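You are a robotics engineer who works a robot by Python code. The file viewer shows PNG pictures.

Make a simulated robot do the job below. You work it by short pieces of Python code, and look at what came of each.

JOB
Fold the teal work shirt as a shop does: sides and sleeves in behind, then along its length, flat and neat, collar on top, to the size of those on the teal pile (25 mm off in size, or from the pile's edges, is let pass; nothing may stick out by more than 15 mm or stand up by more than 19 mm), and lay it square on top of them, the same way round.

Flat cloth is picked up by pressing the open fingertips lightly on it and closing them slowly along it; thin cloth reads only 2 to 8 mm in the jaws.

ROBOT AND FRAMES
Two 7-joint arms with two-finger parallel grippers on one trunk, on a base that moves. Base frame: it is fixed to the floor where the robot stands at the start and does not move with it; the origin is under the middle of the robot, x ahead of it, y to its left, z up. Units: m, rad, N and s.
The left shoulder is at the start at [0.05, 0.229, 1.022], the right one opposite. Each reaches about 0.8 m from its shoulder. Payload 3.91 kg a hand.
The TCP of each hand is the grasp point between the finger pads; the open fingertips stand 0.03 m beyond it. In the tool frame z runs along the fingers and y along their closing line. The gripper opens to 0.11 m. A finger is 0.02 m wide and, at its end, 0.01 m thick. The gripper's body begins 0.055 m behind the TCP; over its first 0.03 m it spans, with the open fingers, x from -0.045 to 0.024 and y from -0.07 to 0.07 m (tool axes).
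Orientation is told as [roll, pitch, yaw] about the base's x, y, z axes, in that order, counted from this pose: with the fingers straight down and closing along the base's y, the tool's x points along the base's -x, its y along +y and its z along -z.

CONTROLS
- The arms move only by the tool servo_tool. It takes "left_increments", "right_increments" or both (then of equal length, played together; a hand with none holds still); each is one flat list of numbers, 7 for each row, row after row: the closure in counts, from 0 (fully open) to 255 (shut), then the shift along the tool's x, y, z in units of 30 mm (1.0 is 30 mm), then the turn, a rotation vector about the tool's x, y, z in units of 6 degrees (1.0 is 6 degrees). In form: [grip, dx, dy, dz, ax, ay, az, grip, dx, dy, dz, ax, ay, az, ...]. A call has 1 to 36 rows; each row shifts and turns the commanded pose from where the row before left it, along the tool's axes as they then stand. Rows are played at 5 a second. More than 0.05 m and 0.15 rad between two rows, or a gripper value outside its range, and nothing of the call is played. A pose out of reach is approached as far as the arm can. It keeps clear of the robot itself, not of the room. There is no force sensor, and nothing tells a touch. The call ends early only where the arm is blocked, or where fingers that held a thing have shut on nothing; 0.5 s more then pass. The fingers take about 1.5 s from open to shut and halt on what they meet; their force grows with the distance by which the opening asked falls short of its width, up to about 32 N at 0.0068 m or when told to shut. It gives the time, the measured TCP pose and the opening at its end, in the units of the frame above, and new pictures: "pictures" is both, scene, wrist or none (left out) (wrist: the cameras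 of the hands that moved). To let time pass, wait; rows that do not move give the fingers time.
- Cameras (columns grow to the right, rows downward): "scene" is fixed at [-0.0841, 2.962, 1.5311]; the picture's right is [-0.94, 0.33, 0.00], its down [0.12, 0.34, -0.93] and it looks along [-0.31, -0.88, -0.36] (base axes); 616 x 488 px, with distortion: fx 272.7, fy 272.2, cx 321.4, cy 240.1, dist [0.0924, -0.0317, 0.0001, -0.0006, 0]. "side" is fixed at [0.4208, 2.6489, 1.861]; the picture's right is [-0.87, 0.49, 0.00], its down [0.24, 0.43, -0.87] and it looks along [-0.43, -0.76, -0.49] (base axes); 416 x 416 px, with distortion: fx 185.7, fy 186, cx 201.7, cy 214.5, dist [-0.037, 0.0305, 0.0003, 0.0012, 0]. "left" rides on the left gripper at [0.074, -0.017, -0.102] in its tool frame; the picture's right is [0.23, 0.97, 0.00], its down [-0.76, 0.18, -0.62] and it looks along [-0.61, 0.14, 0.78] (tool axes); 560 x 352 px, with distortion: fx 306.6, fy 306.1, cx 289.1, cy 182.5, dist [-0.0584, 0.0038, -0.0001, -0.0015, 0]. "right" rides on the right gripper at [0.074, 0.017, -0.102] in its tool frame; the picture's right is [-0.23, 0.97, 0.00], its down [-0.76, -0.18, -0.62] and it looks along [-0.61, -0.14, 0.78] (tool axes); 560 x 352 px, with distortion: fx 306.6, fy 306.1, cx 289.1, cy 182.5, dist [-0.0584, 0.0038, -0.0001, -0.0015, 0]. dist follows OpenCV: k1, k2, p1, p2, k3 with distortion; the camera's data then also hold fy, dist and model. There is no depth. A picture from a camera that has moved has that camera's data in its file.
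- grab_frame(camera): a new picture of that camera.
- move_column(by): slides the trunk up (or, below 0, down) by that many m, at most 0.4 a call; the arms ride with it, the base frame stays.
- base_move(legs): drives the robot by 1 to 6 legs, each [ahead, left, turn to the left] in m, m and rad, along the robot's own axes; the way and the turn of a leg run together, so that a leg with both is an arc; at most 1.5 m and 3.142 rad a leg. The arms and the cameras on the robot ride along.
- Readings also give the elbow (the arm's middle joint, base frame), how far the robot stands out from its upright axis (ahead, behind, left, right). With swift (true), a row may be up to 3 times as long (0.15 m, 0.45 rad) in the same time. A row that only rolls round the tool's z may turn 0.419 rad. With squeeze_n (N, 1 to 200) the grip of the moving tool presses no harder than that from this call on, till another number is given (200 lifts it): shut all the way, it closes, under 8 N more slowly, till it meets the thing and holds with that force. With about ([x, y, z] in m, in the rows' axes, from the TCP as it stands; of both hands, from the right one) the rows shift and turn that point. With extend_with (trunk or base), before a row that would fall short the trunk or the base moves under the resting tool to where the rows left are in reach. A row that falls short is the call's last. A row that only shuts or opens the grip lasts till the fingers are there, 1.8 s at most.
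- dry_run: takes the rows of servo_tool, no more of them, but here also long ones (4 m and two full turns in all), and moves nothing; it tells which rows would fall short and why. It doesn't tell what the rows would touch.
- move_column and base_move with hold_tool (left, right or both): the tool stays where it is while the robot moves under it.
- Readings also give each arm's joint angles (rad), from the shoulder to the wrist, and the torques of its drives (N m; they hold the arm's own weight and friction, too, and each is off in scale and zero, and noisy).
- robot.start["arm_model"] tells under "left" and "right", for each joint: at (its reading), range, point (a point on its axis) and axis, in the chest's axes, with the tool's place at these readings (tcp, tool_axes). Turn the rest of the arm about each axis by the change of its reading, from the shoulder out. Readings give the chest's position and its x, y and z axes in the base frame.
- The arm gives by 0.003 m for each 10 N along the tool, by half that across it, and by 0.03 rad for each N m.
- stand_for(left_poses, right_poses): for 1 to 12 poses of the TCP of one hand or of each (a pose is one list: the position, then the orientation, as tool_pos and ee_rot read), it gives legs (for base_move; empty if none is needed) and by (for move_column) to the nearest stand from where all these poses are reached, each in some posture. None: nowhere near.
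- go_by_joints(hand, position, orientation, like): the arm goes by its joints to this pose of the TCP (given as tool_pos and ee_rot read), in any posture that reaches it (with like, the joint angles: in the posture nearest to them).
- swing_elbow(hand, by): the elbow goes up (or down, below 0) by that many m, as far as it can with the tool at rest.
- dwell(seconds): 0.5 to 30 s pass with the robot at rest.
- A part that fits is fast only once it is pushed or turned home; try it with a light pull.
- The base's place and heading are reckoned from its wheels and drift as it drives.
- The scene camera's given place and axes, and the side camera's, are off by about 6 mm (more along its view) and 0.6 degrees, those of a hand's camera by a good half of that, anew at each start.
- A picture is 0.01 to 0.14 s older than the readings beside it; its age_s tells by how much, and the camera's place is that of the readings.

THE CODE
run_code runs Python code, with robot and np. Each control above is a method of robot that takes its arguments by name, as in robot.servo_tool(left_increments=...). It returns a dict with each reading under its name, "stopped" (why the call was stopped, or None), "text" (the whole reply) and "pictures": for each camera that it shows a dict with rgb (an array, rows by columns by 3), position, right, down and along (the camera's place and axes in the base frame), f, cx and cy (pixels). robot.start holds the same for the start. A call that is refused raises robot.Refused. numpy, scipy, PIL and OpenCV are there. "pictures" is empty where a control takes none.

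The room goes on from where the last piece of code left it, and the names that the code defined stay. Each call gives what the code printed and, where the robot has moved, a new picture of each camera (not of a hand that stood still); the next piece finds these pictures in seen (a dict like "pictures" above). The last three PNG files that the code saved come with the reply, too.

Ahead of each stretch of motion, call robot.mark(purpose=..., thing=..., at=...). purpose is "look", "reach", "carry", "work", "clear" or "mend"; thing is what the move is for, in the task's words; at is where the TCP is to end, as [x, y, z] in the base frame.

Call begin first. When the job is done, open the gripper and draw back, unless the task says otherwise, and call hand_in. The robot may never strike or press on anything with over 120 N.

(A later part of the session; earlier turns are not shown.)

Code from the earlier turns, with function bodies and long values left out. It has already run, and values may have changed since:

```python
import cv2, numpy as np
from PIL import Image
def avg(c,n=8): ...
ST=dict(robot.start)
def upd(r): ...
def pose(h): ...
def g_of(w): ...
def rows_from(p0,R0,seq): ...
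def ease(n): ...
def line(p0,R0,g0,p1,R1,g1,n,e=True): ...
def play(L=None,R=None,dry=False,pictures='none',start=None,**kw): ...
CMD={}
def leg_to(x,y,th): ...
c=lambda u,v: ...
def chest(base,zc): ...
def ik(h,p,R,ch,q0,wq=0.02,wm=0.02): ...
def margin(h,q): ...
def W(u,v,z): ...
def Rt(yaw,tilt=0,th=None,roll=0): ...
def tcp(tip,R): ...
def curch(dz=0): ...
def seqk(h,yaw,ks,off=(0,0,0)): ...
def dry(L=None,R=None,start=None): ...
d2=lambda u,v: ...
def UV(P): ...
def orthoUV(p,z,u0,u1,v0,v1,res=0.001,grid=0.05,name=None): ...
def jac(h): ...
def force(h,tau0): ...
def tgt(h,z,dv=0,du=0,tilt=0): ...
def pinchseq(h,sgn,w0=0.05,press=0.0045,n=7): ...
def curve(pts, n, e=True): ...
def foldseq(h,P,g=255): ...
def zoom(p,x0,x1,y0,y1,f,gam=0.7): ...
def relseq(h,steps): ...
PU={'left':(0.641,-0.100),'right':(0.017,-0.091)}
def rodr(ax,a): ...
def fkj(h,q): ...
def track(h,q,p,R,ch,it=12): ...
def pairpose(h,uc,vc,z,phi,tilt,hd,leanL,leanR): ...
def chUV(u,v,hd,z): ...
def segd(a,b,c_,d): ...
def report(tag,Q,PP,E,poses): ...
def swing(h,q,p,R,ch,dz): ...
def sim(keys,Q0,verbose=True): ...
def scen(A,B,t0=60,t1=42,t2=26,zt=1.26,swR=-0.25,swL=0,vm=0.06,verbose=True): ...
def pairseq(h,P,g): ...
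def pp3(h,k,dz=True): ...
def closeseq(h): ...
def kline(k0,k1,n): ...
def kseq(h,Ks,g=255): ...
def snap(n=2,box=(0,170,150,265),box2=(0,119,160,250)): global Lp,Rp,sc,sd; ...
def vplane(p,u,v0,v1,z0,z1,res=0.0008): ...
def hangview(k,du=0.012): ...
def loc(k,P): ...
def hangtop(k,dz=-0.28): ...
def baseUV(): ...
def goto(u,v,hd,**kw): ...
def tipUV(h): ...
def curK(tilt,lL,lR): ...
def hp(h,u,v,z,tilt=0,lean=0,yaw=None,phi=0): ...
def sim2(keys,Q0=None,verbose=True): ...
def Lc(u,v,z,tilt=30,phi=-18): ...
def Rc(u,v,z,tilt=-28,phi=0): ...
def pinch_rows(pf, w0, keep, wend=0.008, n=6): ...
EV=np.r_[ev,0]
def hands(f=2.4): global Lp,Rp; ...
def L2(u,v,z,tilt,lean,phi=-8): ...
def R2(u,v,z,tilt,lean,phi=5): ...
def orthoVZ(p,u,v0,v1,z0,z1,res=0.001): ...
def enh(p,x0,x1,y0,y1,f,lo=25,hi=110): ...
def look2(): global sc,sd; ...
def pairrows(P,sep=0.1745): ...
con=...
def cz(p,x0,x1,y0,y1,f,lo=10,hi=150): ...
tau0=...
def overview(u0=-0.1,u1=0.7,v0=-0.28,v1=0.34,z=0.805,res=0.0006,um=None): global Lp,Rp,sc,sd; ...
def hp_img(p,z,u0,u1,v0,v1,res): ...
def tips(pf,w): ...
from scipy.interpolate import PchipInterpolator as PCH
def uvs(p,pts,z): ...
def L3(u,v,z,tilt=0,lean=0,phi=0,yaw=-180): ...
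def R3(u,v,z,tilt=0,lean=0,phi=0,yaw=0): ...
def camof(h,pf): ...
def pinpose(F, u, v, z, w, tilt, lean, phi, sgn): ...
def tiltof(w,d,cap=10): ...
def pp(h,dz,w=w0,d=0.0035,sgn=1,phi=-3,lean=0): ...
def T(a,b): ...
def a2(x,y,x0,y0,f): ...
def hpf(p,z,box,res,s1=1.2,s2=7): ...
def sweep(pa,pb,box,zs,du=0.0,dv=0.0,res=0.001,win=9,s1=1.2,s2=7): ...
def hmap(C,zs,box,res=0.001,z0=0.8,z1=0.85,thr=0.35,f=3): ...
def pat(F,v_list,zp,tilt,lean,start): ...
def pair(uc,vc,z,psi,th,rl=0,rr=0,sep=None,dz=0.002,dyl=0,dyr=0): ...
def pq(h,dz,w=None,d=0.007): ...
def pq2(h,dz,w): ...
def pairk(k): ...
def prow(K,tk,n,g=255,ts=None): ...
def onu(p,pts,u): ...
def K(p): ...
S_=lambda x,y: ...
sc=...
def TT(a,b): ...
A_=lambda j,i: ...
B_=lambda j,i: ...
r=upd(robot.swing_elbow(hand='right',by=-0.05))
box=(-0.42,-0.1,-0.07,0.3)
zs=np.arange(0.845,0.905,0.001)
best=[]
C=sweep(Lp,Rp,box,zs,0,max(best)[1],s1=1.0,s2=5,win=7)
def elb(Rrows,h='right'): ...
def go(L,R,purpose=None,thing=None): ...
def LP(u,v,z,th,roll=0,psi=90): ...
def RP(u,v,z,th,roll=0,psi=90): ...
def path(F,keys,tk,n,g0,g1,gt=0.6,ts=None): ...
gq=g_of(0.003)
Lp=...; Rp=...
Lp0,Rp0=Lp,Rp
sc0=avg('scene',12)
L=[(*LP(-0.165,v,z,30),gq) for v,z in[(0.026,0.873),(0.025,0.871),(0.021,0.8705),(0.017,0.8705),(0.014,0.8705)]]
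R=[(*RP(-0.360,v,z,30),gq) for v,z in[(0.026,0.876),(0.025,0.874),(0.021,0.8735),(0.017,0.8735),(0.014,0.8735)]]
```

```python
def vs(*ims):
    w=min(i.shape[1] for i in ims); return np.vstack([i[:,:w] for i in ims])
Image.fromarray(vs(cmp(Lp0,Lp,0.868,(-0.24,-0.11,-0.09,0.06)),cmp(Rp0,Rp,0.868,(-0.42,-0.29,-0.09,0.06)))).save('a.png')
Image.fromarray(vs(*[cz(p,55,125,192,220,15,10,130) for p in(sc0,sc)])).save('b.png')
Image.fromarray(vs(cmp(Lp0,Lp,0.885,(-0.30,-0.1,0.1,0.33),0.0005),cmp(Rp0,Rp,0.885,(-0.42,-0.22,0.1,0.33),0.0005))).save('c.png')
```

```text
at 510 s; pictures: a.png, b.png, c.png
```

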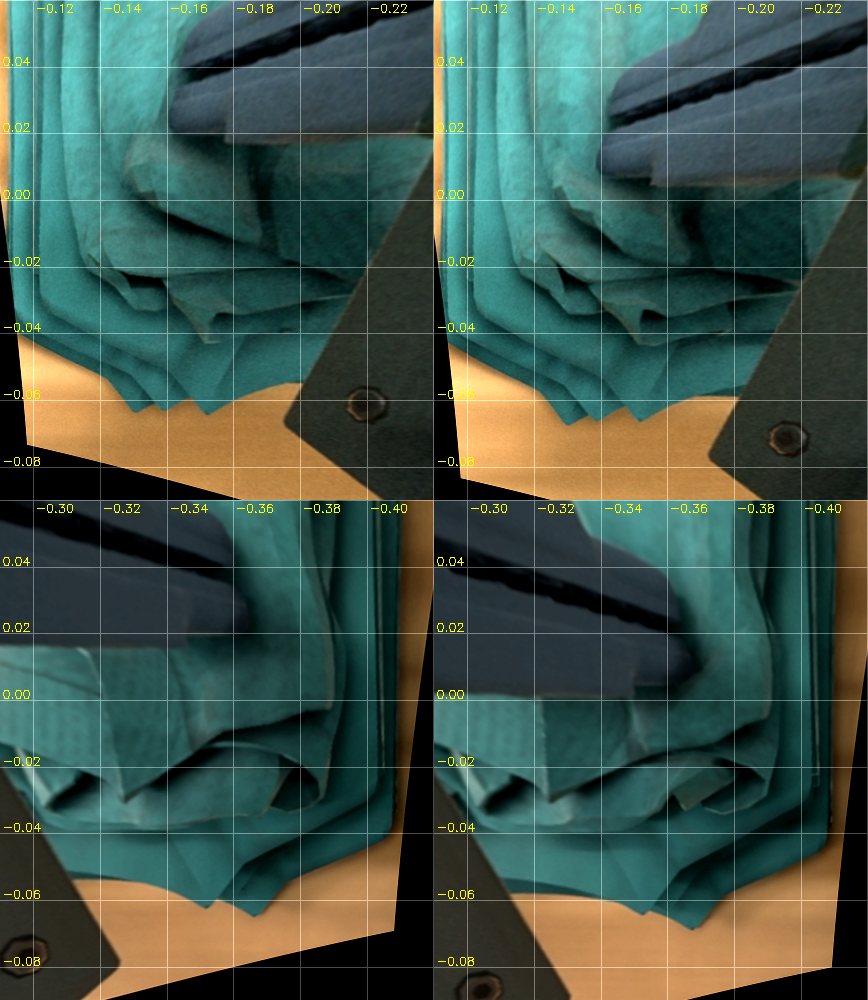

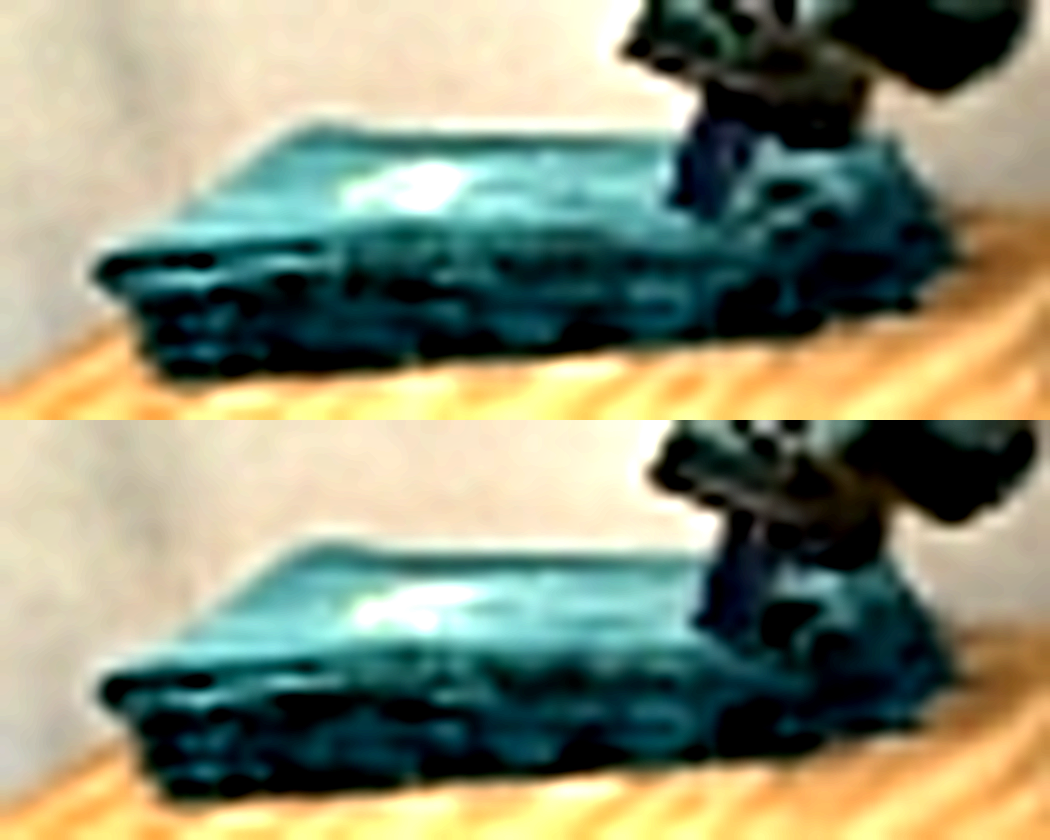

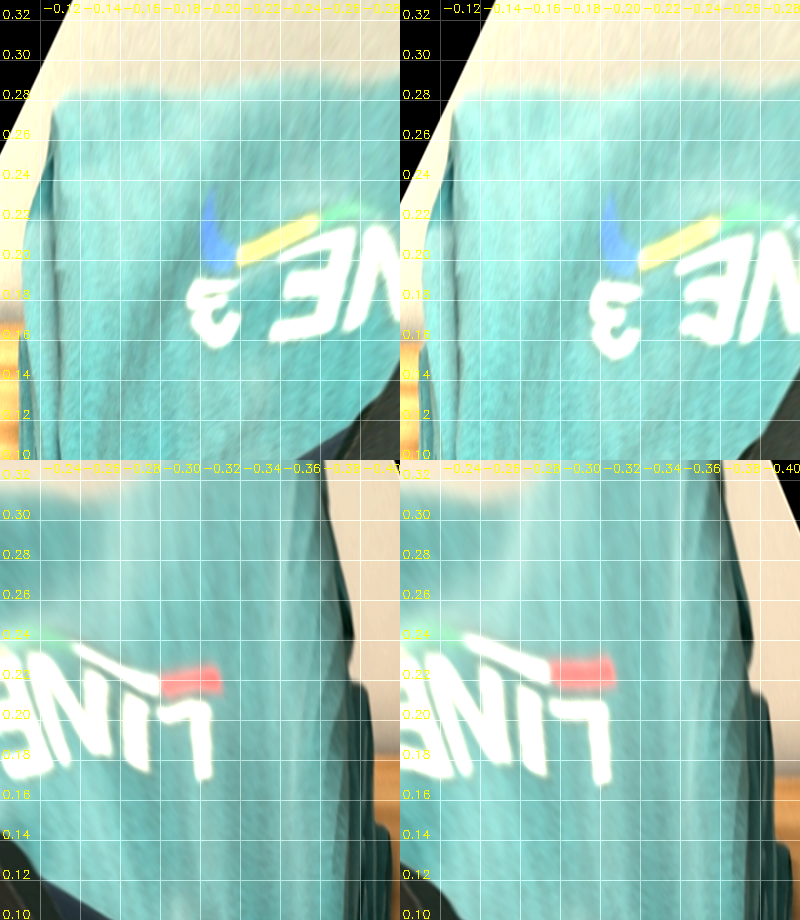

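```python
g=g_of(0.04)
L=path(LP,[(-0.165,0.014,0.8705,30,0),(-0.165,0.012,0.895,26,0),(-0.165,0.0,0.915,18,0)],[0,0.5,1],6,gq,g,1.0)
R=path(RP,[(-0.36,0.014,0.8735,30,0),(-0.36,0.012,0.898,26,0),(-0.36,0.0,0.917,18,0)],[0,0.5,1],6,gq,g,1.0)
if go(L,R,'reach','shoulder edges of the teal work shirt'):
    Lp0,Rp0=Lp,Rp; Lp=avg('left',5);Rp=avg('right',5)
    Image.fromarray(np.rot90(cz(Lp,130,400,10,240,4.8,15,150),1).copy()).save('a.png')
    Image.fromarray(np.rot90(cz(Rp,190,460,10,250,4.8,5,100),-1).copy()).save('b.png')
    Image.fromarray(np.hstack([con(orthoUV(Lp,0.878,-0.25,-0.11,-0.09,0.08,0.00025,grid=0.02),10,140),con(orthoUV(Rp,0.88,-0.42,-0.28,-0.09,0.08,0.00025,grid=0.02),5,110)])).save('c.png')
```

```text
elbow min u -0.365 min z 0.947 last [-0.365 -0.321  0.963] margin 0.11
left pos [ 0.9629 -0.1708  0.9444] err [-0.0001 -0.0005  0.0009] rot [ 0.32  -0.006 -1.508] w 0.0406 elbow [0.7862, 0.095, 1.0579]
right pos [ 0.9748 -0.3656  0.9462] err [-0.0003 -0.0007  0.0007] rot [-0.318  0.002  1.628] w 0.0406 elbow [0.664, -0.392, 0.964]
t 511.9 stopped None chest [0.5028, -0.0652, 1.2398]
Relb [[-0.368 -0.321  0.964]]
at 512 s; pictures: scene, right, left, side, a.png, b.png, c.png
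```

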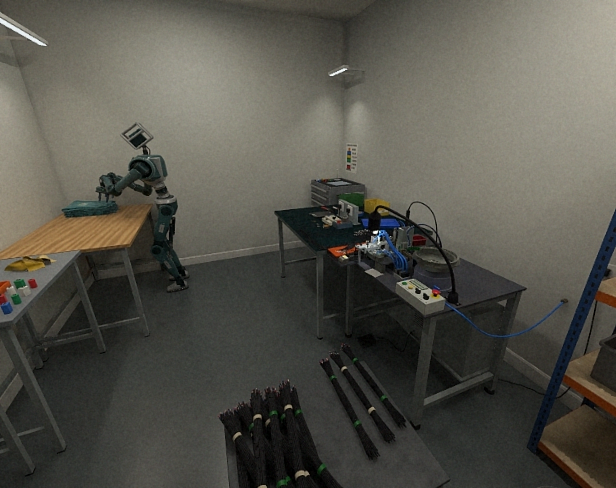

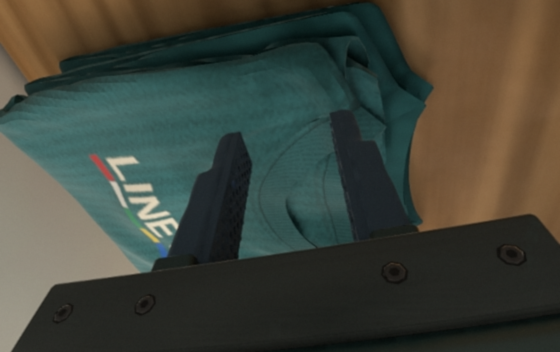

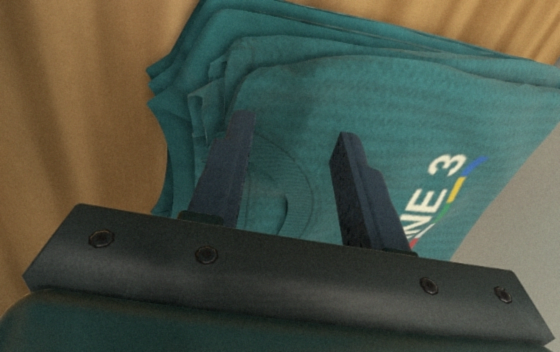

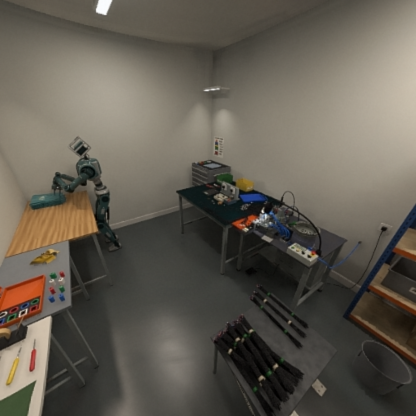

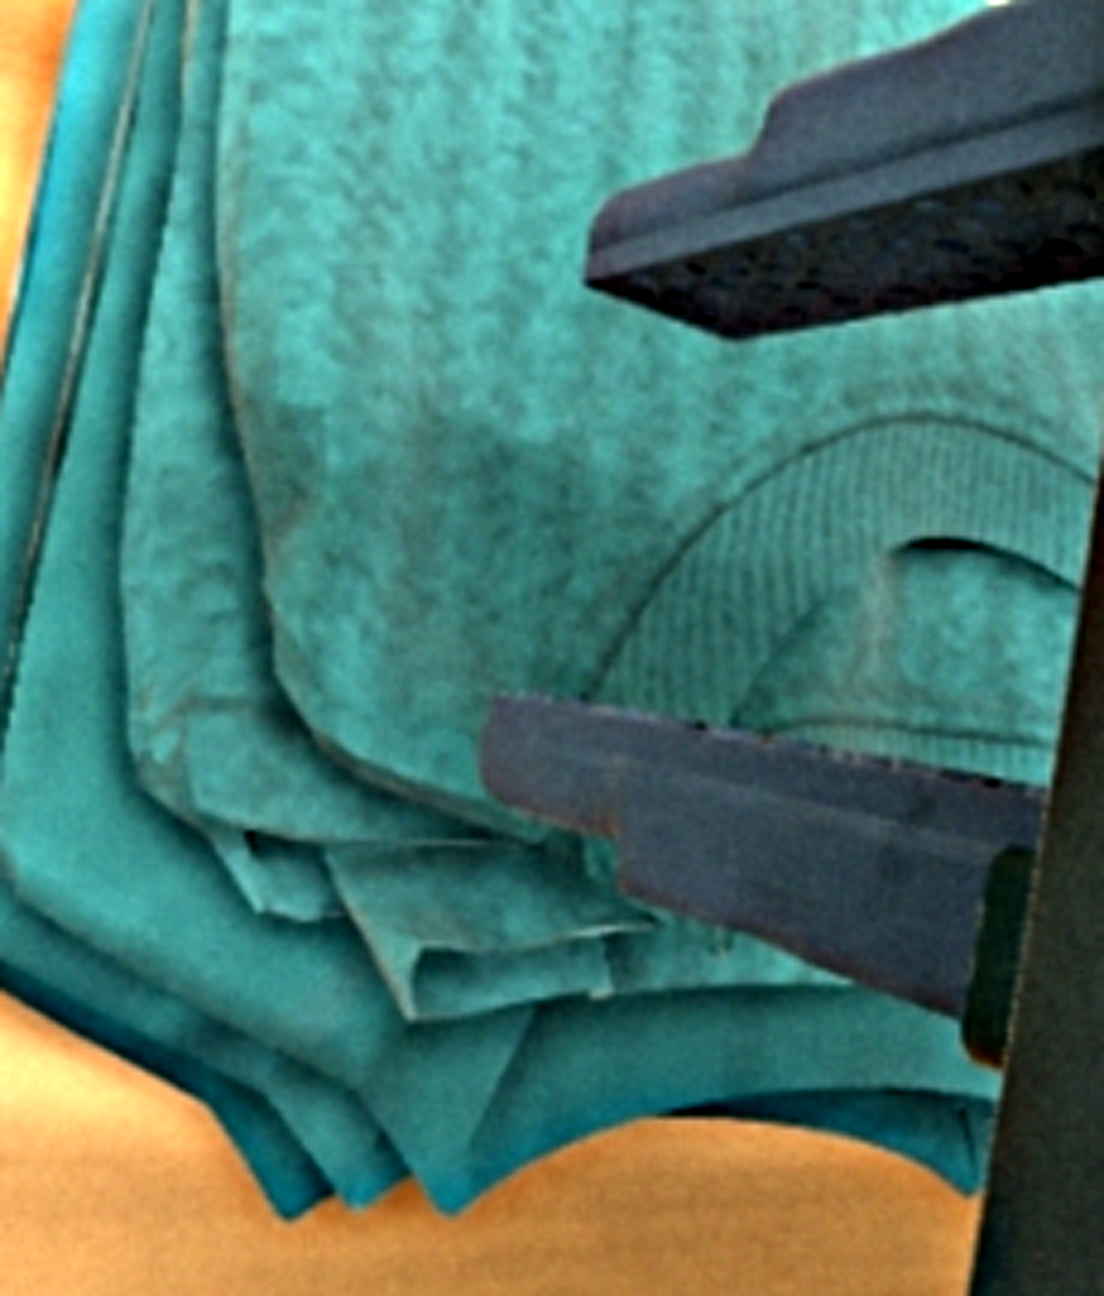

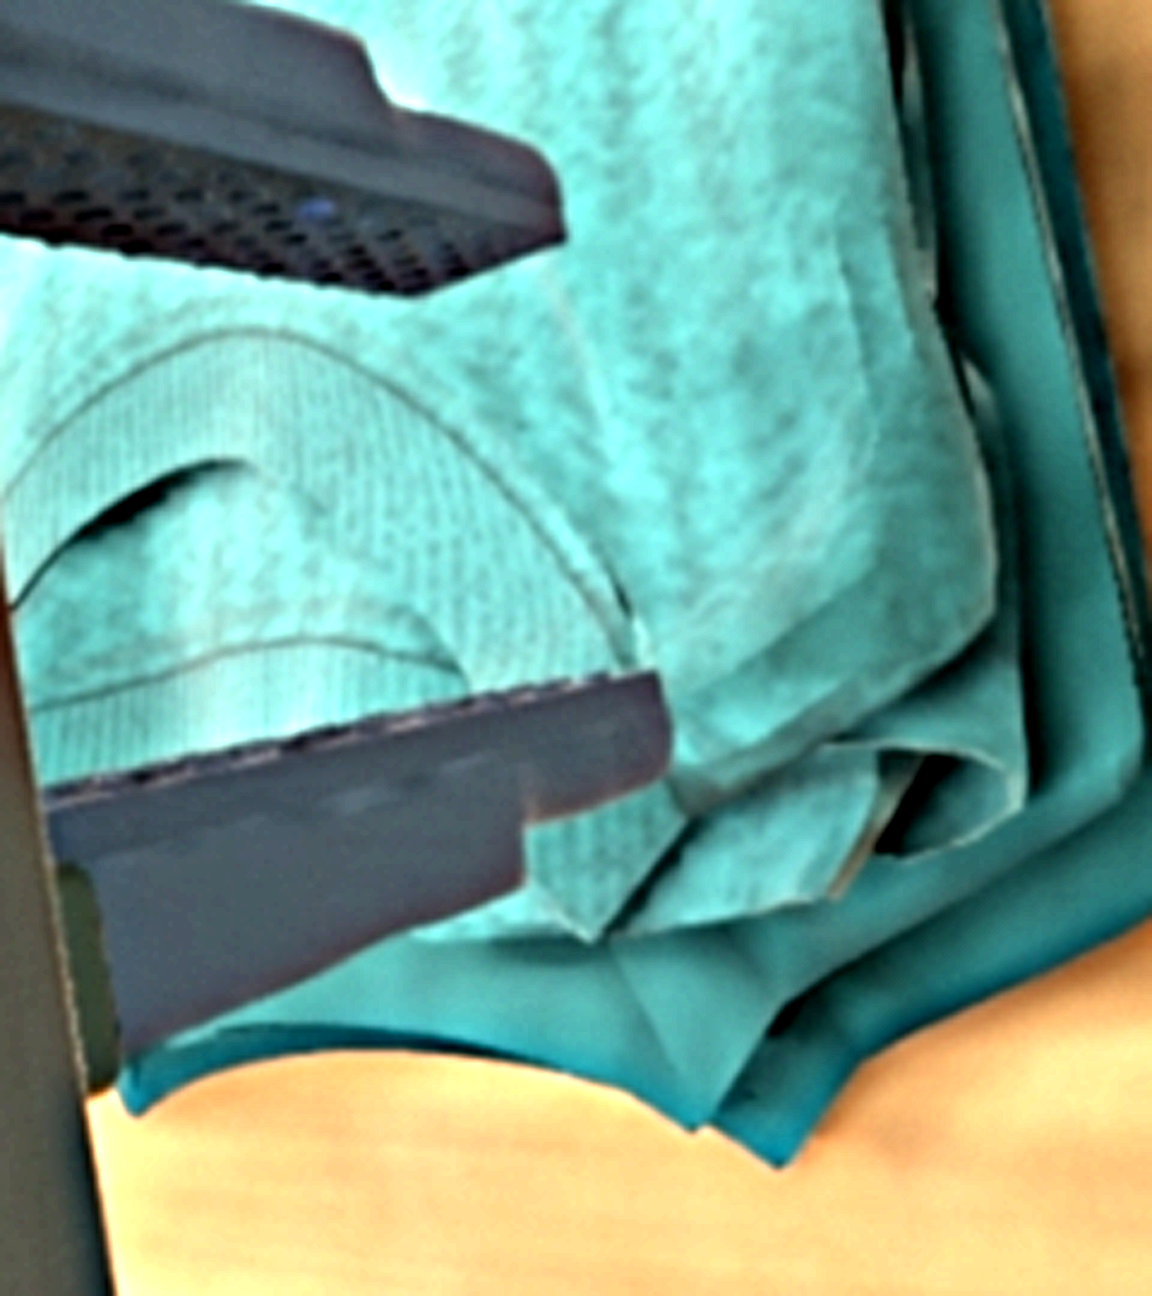

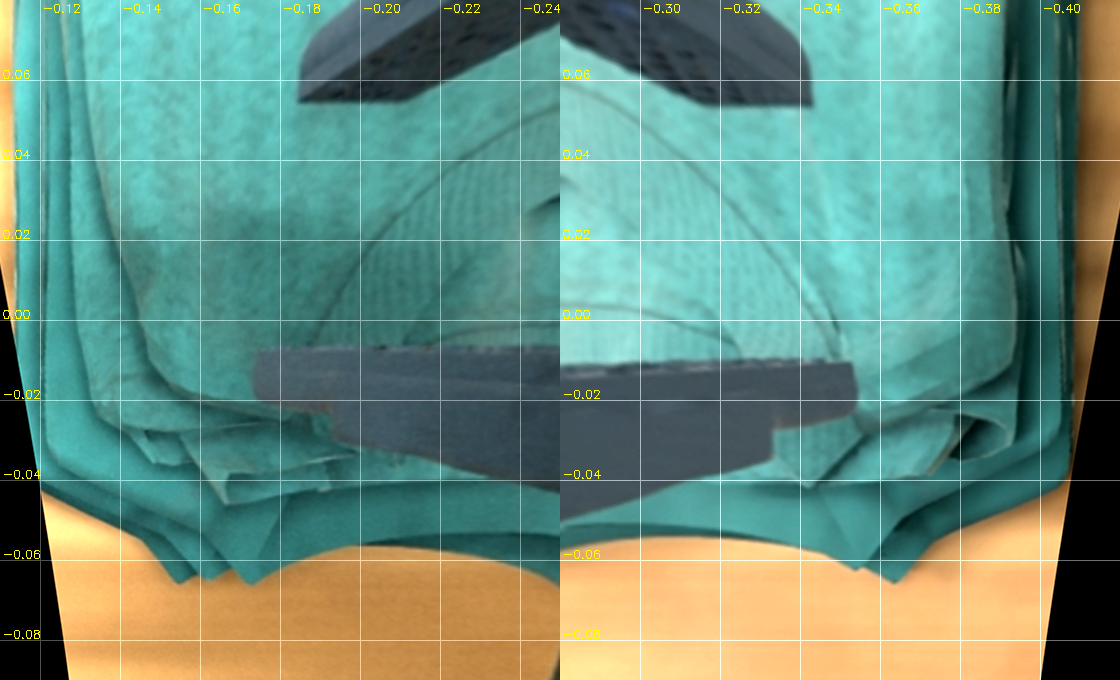

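```python
PN={'left':[-0.163,-0.027,0.8635],'right':[-0.368,-0.031,0.8665]}; FP={'left':LP,'right':RP}
def pn(h,dz,w,th,dv=0,du=0):
    u,v,z=PN[h]; p,Rr=FP[h](u+du,v+dv,z+dz,th); ax=Rr[:,1]*np.sign(Rr[:,1]@EV)
    return p+ax*w/2,Rr
w0=0.038; g=g_of(w0)
S1={h:line(*CMD[h],g,*pn(h,0.007,w0,12),g,5) for h in PU}
if go(S1['left'],S1['right'],'reach','shoulder edges of the teal work shirt'):
    for h in PU: tau0[h]=np.array(ST[h+'_joint torques'])
    S2={h:line(*CMD[h],g,*pn(h,0.0,w0,12),g,2) for h in PU}
    go(S2['left'],S2['right'])
    for h in PU: print(h,tipUV(h),np.round(force(h,tau0[h]),1),ST[h+'_joint angles'])
    Lp=avg('left',3);Rp=avg('right',3)
    Image.fromarray(vs(cz(Lp,150,420,20,220,4,15,150),cz(Rp,170,440,20,220,4,5,100))).save('a.png')
```

```text
elbow min u -0.369 min z 0.962 last [-0.369 -0.329  0.962] margin 0.12
left pos [ 0.9574 -0.1686  0.9041] err [-0.0001 -0.      0.0003] rot [ 0.209 -0.004 -1.508] w 0.0376 elbow [0.777, 0.092, 1.048]
right pos [ 0.9661 -0.3736  0.9074] err [-0.0001 -0.0002  0.0006] rot [-0.218 -0.002  1.628] w 0.0374 elbow [0.655, -0.3911, 0.9611]
t 513.3 stopped None chest [0.5027, -0.0652, 1.2396]
Relb [[-0.366 -0.33   0.961]]
elbow min u -0.366 min z 0.960 last [-0.366 -0.331  0.96 ] margin 0.14
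left pos [ 0.9577 -0.1691  0.8978] err [ 0.0002 -0.0005  0.001 ] rot [ 0.211 -0.004 -1.508] w 0.0377 elbow [0.7761, 0.0921, 1.0469]
right pos [ 0.9658 -0.374   0.901 ] err [-0.0004 -0.0006  0.0012] rot [-0.218 -0.002  1.628] w 0.0374 elbow [0.6528, -0.391, 0.9601]
t 514.1 stopped None chest [0.5024, -0.0651, 1.2396]
Relb [[-0.366 -0.333  0.96 ]]
left [-0.1636 -0.0082  0.8685] [0.4 0.4 2.3] [0.843, -0.211, -1.134, 1.196, 0.485, -1.658, -0.415]
right [-0.3685 -0.0126  0.8717] [-0.1 -1.   1.2] [0.234, 0.333, 0.054, 1.833, 0.351, -1.85, -1.552]
at 514 s; pictures: scene, right, left, side, a.png
```

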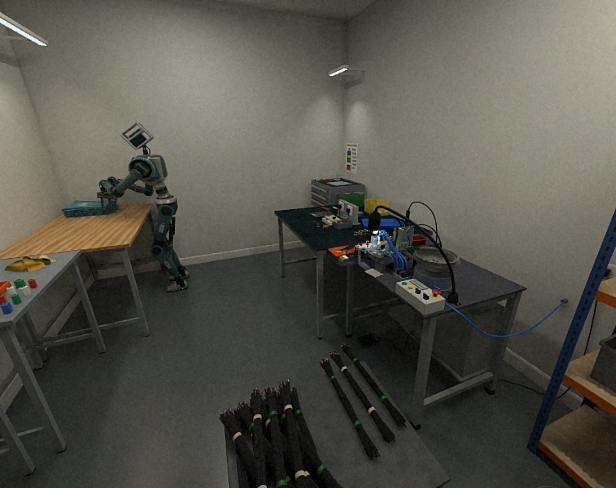

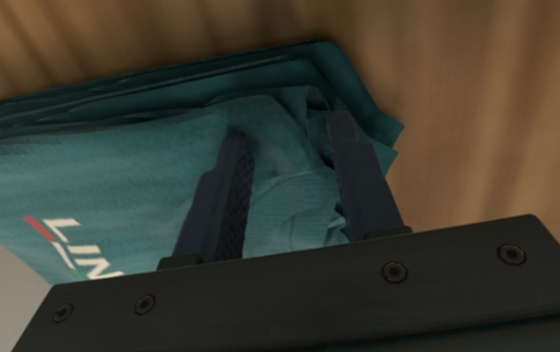

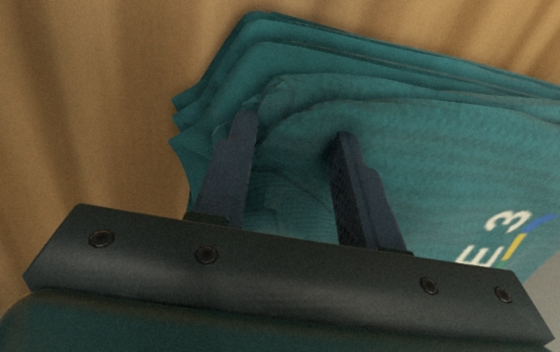

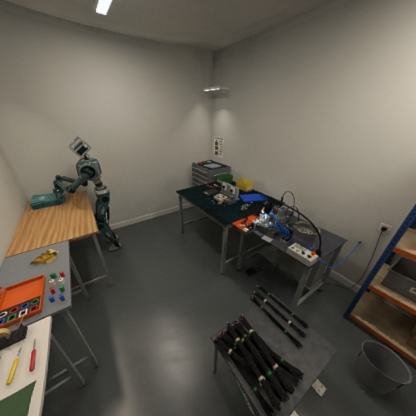

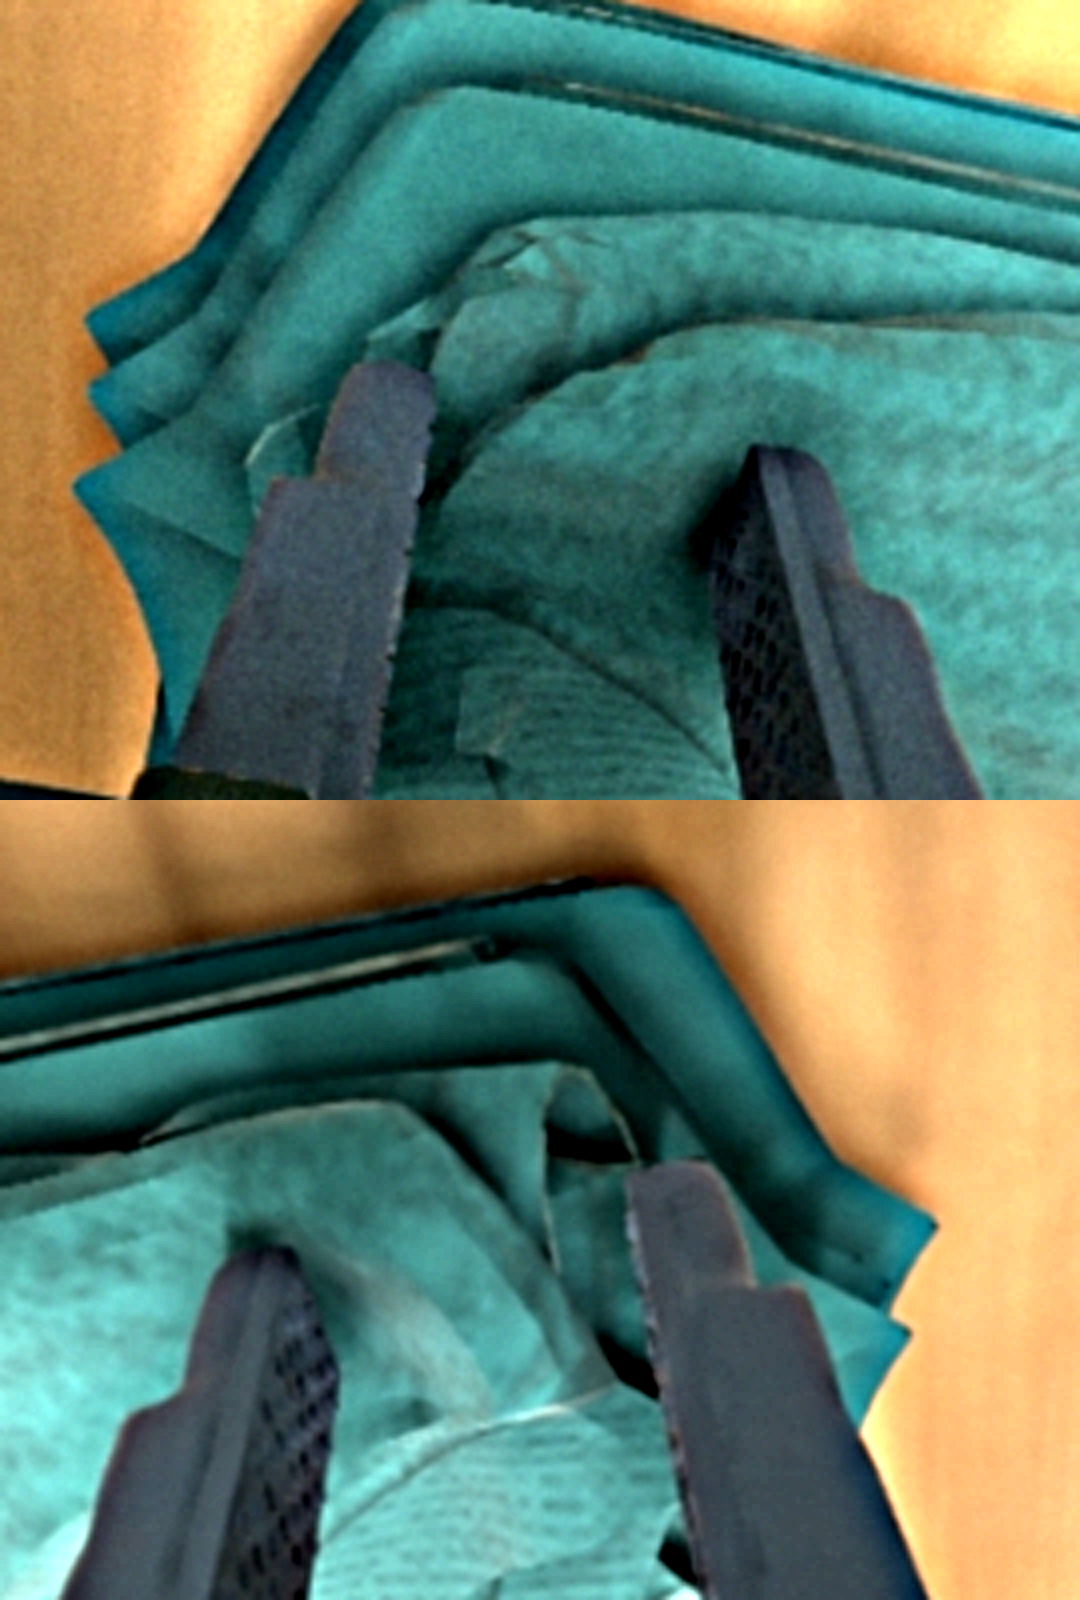

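```python
print(tipUV('left'),tipUV('right'),baseUV())
print(PN)
```

```text
[-0.1636 -0.0082  0.8685] [-0.3685 -0.0126  0.8717] [-0.0315 -0.4624 -1.3286  1.2396]
{'left': [-0.163, -0.027, 0.8635], 'right': [-0.368, -0.031, 0.8665]}
at 514 s; pictures: none, as the robot has not moved
```

```python
Lp=avg('left',3);Rp=avg('right',3);sc=avg('scene',4)
Image.fromarray(np.vstack([cv2.resize(p['rgb'],None,fx=2,fy=2,interpolation=cv2.INTER_CUBIC) for p in (Lp,Rp)])).save('a.png')
Image.fromarray(cz(sc,45,125,175,222,15,10,130)).save('b.png')
```

```text
at 514 s; pictures: a.png, b.png
```

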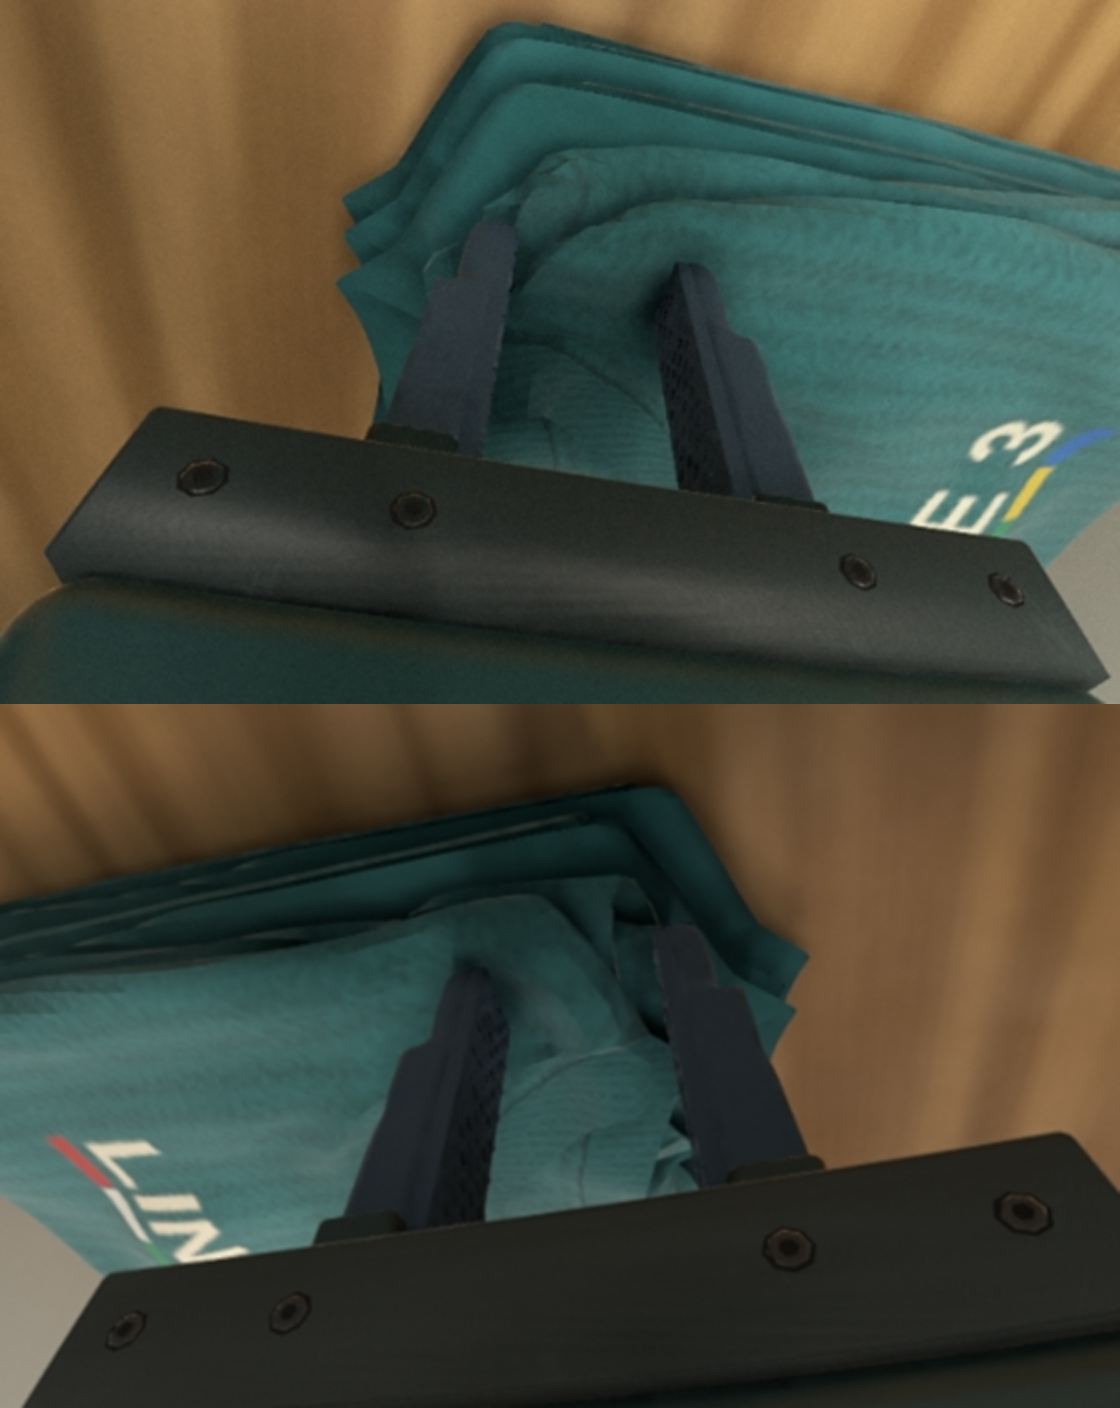

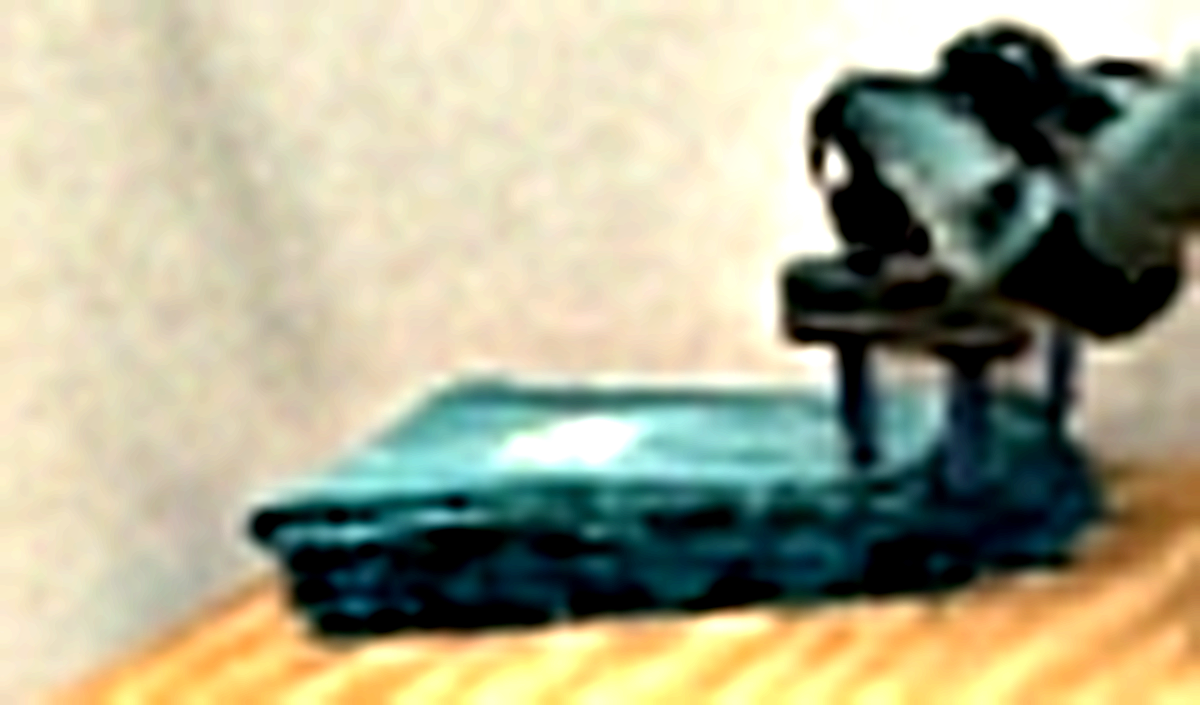

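```python
ws=np.linspace(0.038,0.005,10)[1:]
L=[(*pn('left',0.0005,w,12),g_of(w)) for w in ws]; R=[(*pn('right',0.0005,w,12),g_of(w)) for w in ws]
L+= [(*pn('left',0.001,0.003,12),255)]*3; R+=[(*pn('right',0.001,0.003,12),255)]*3
go(L,R,'work','teal work shirt: pinch the shoulders')
Lp=avg('left',3);Rp=avg('right',3)
Image.fromarray(np.vstack([cv2.resize(p['rgb'],None,fx=2,fy=2,interpolation=cv2.INTER_CUBIC) for p in (Lp,Rp)])).save('a.png')
print(force('left',tau0['left']),force('right',tau0['right']))
```

```text
elbow min u -0.367 min z 0.956 last [-0.367 -0.348  0.956] margin 0.15
left pos [ 0.9424 -0.1704  0.8956] err [ 0.002  -0.0007  0.0014] rot [ 0.213 -0.004 -1.508] w 0.0049 elbow [0.7712, 0.0951, 1.04]
right pos [ 0.9501 -0.3743  0.8992] err [0.001  0.0002 0.002 ] rot [-0.219 -0.004  1.63 ] w 0.0048 elbow [0.6369, -0.3939, 0.9559]
t 516.8 stopped None chest [0.5027, -0.0649, 1.2396]
Relb [[-0.368 -0.349  0.956]]
[2.9446 1.5549 4.0511] [3.4471 0.5591 3.6317]
at 520 s; pictures: scene, right, left, side, a.png
```

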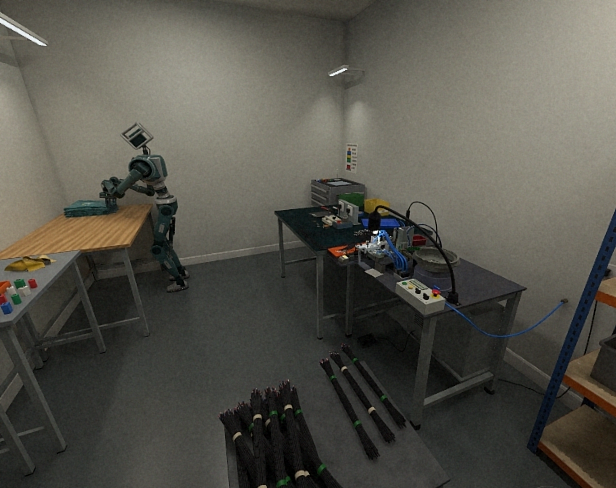

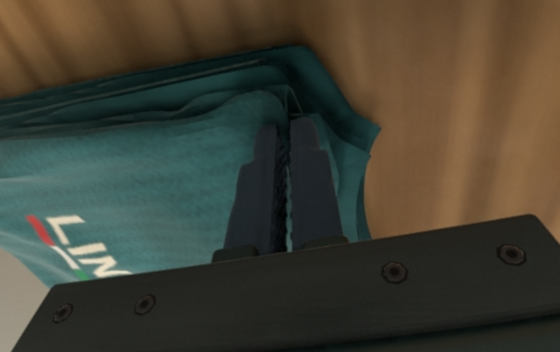

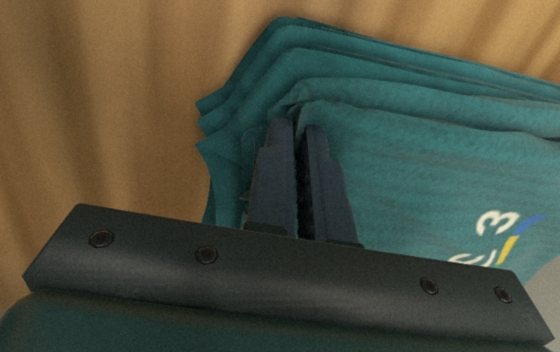

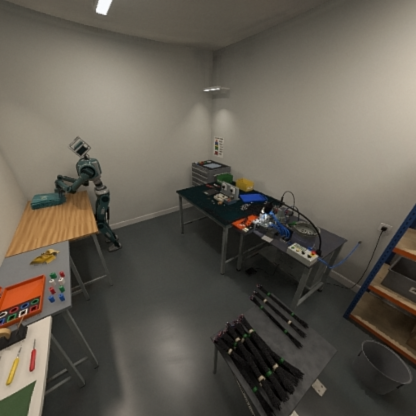

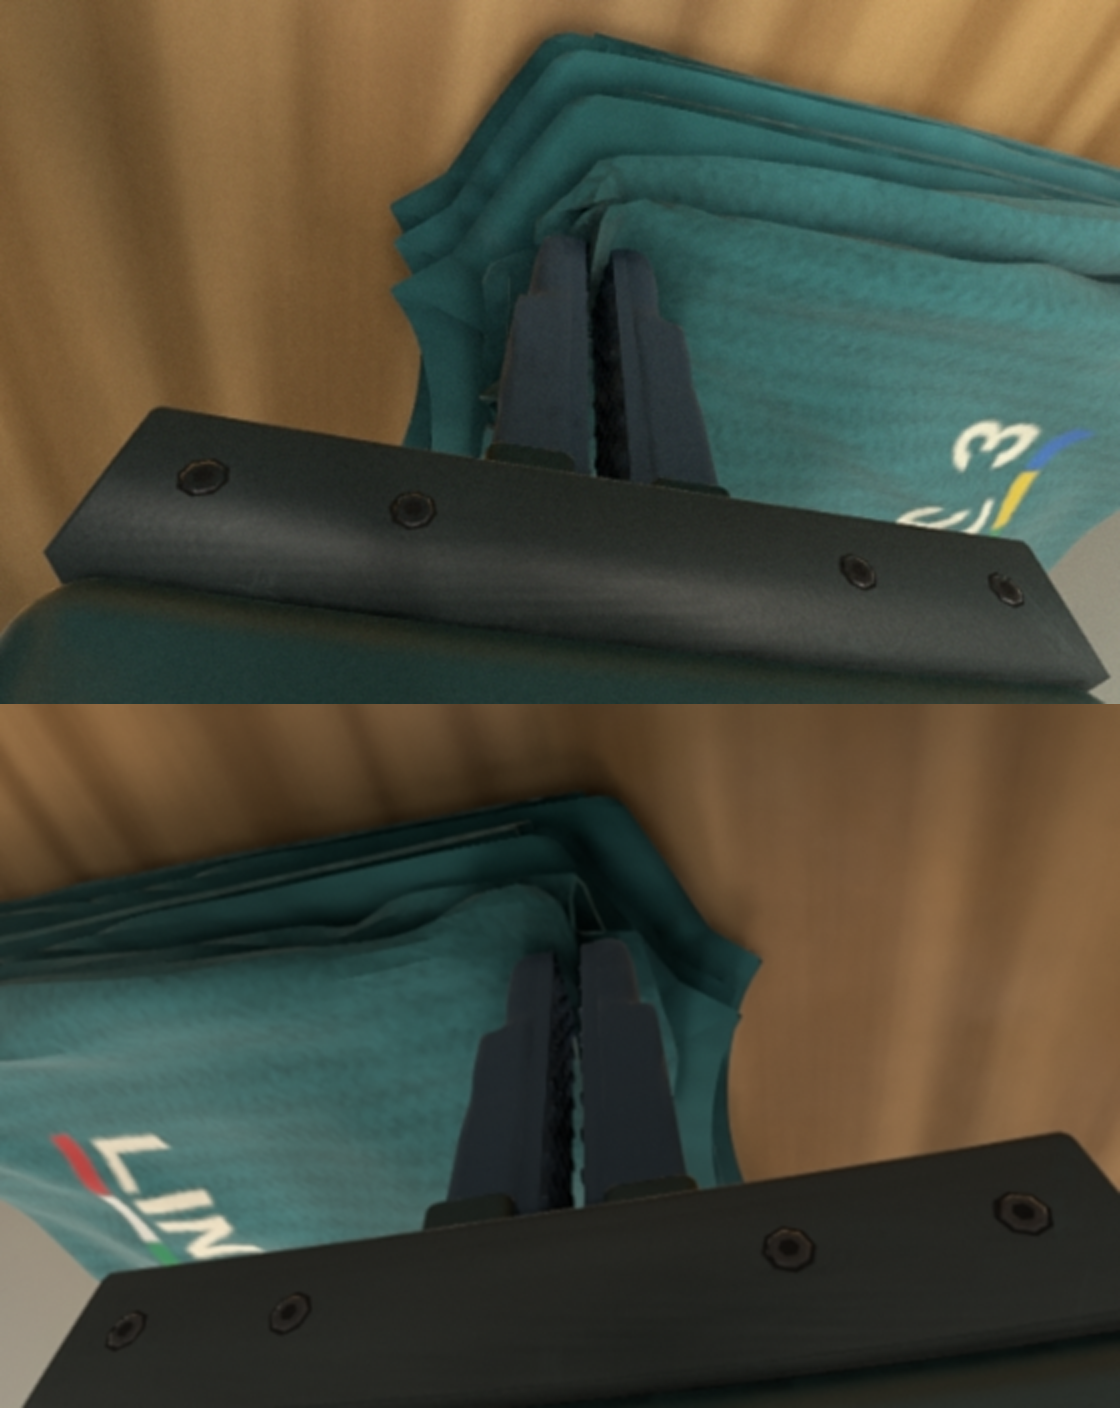

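```python
Lq,Rq=Lp,Rp
L=[(*pn('left',0.001+0.016*t,0.003,12,dv=-0.002*t),255) for t in ease(4)]; R=[(*pn('right',0.001+0.016*t,0.003,12,dv=-0.002*t),255) for t in ease(4)]
go(L,R,'work','teal work shirt: draw the collar half straight')
Lp=avg('left',3);Rp=avg('right',3);sc=avg('scene',4)
Image.fromarray(np.vstack([zoom(p,120,440,0,250,3.5,0.75) for p in (Lp,Rp)])).save('a.png')
Image.fromarray(cz(sc,45,125,175,222,15,10,130)).save('b.png')
print(force('left',tau0['left']),force('right',tau0['right']))
```

```text
elbow min u -0.370 min z 0.956 last [-0.37  -0.343  0.958] margin 0.10
left pos [ 0.9391 -0.1704  0.9106] err [ 0.0007 -0.0006  0.0004] rot [ 0.208 -0.002 -1.508] w 0.0035 elbow [0.7729, 0.095, 1.0419]
right pos [ 0.9474 -0.3746  0.9144] err [0.0003 0.     0.0012] rot [-0.216 -0.005  1.63 ] w 0.0032 elbow [0.6418, -0.3959, 0.9581]
t 521.6 stopped None chest [0.5028, -0.0652, 1.2396]
Relb [[-0.37  -0.344  0.958]]
[-0.516   2.4832  1.2339] [-0.8178  0.9614  1.6308]
at 522 s; pictures: scene, right, left, side, a.png, b.png
```

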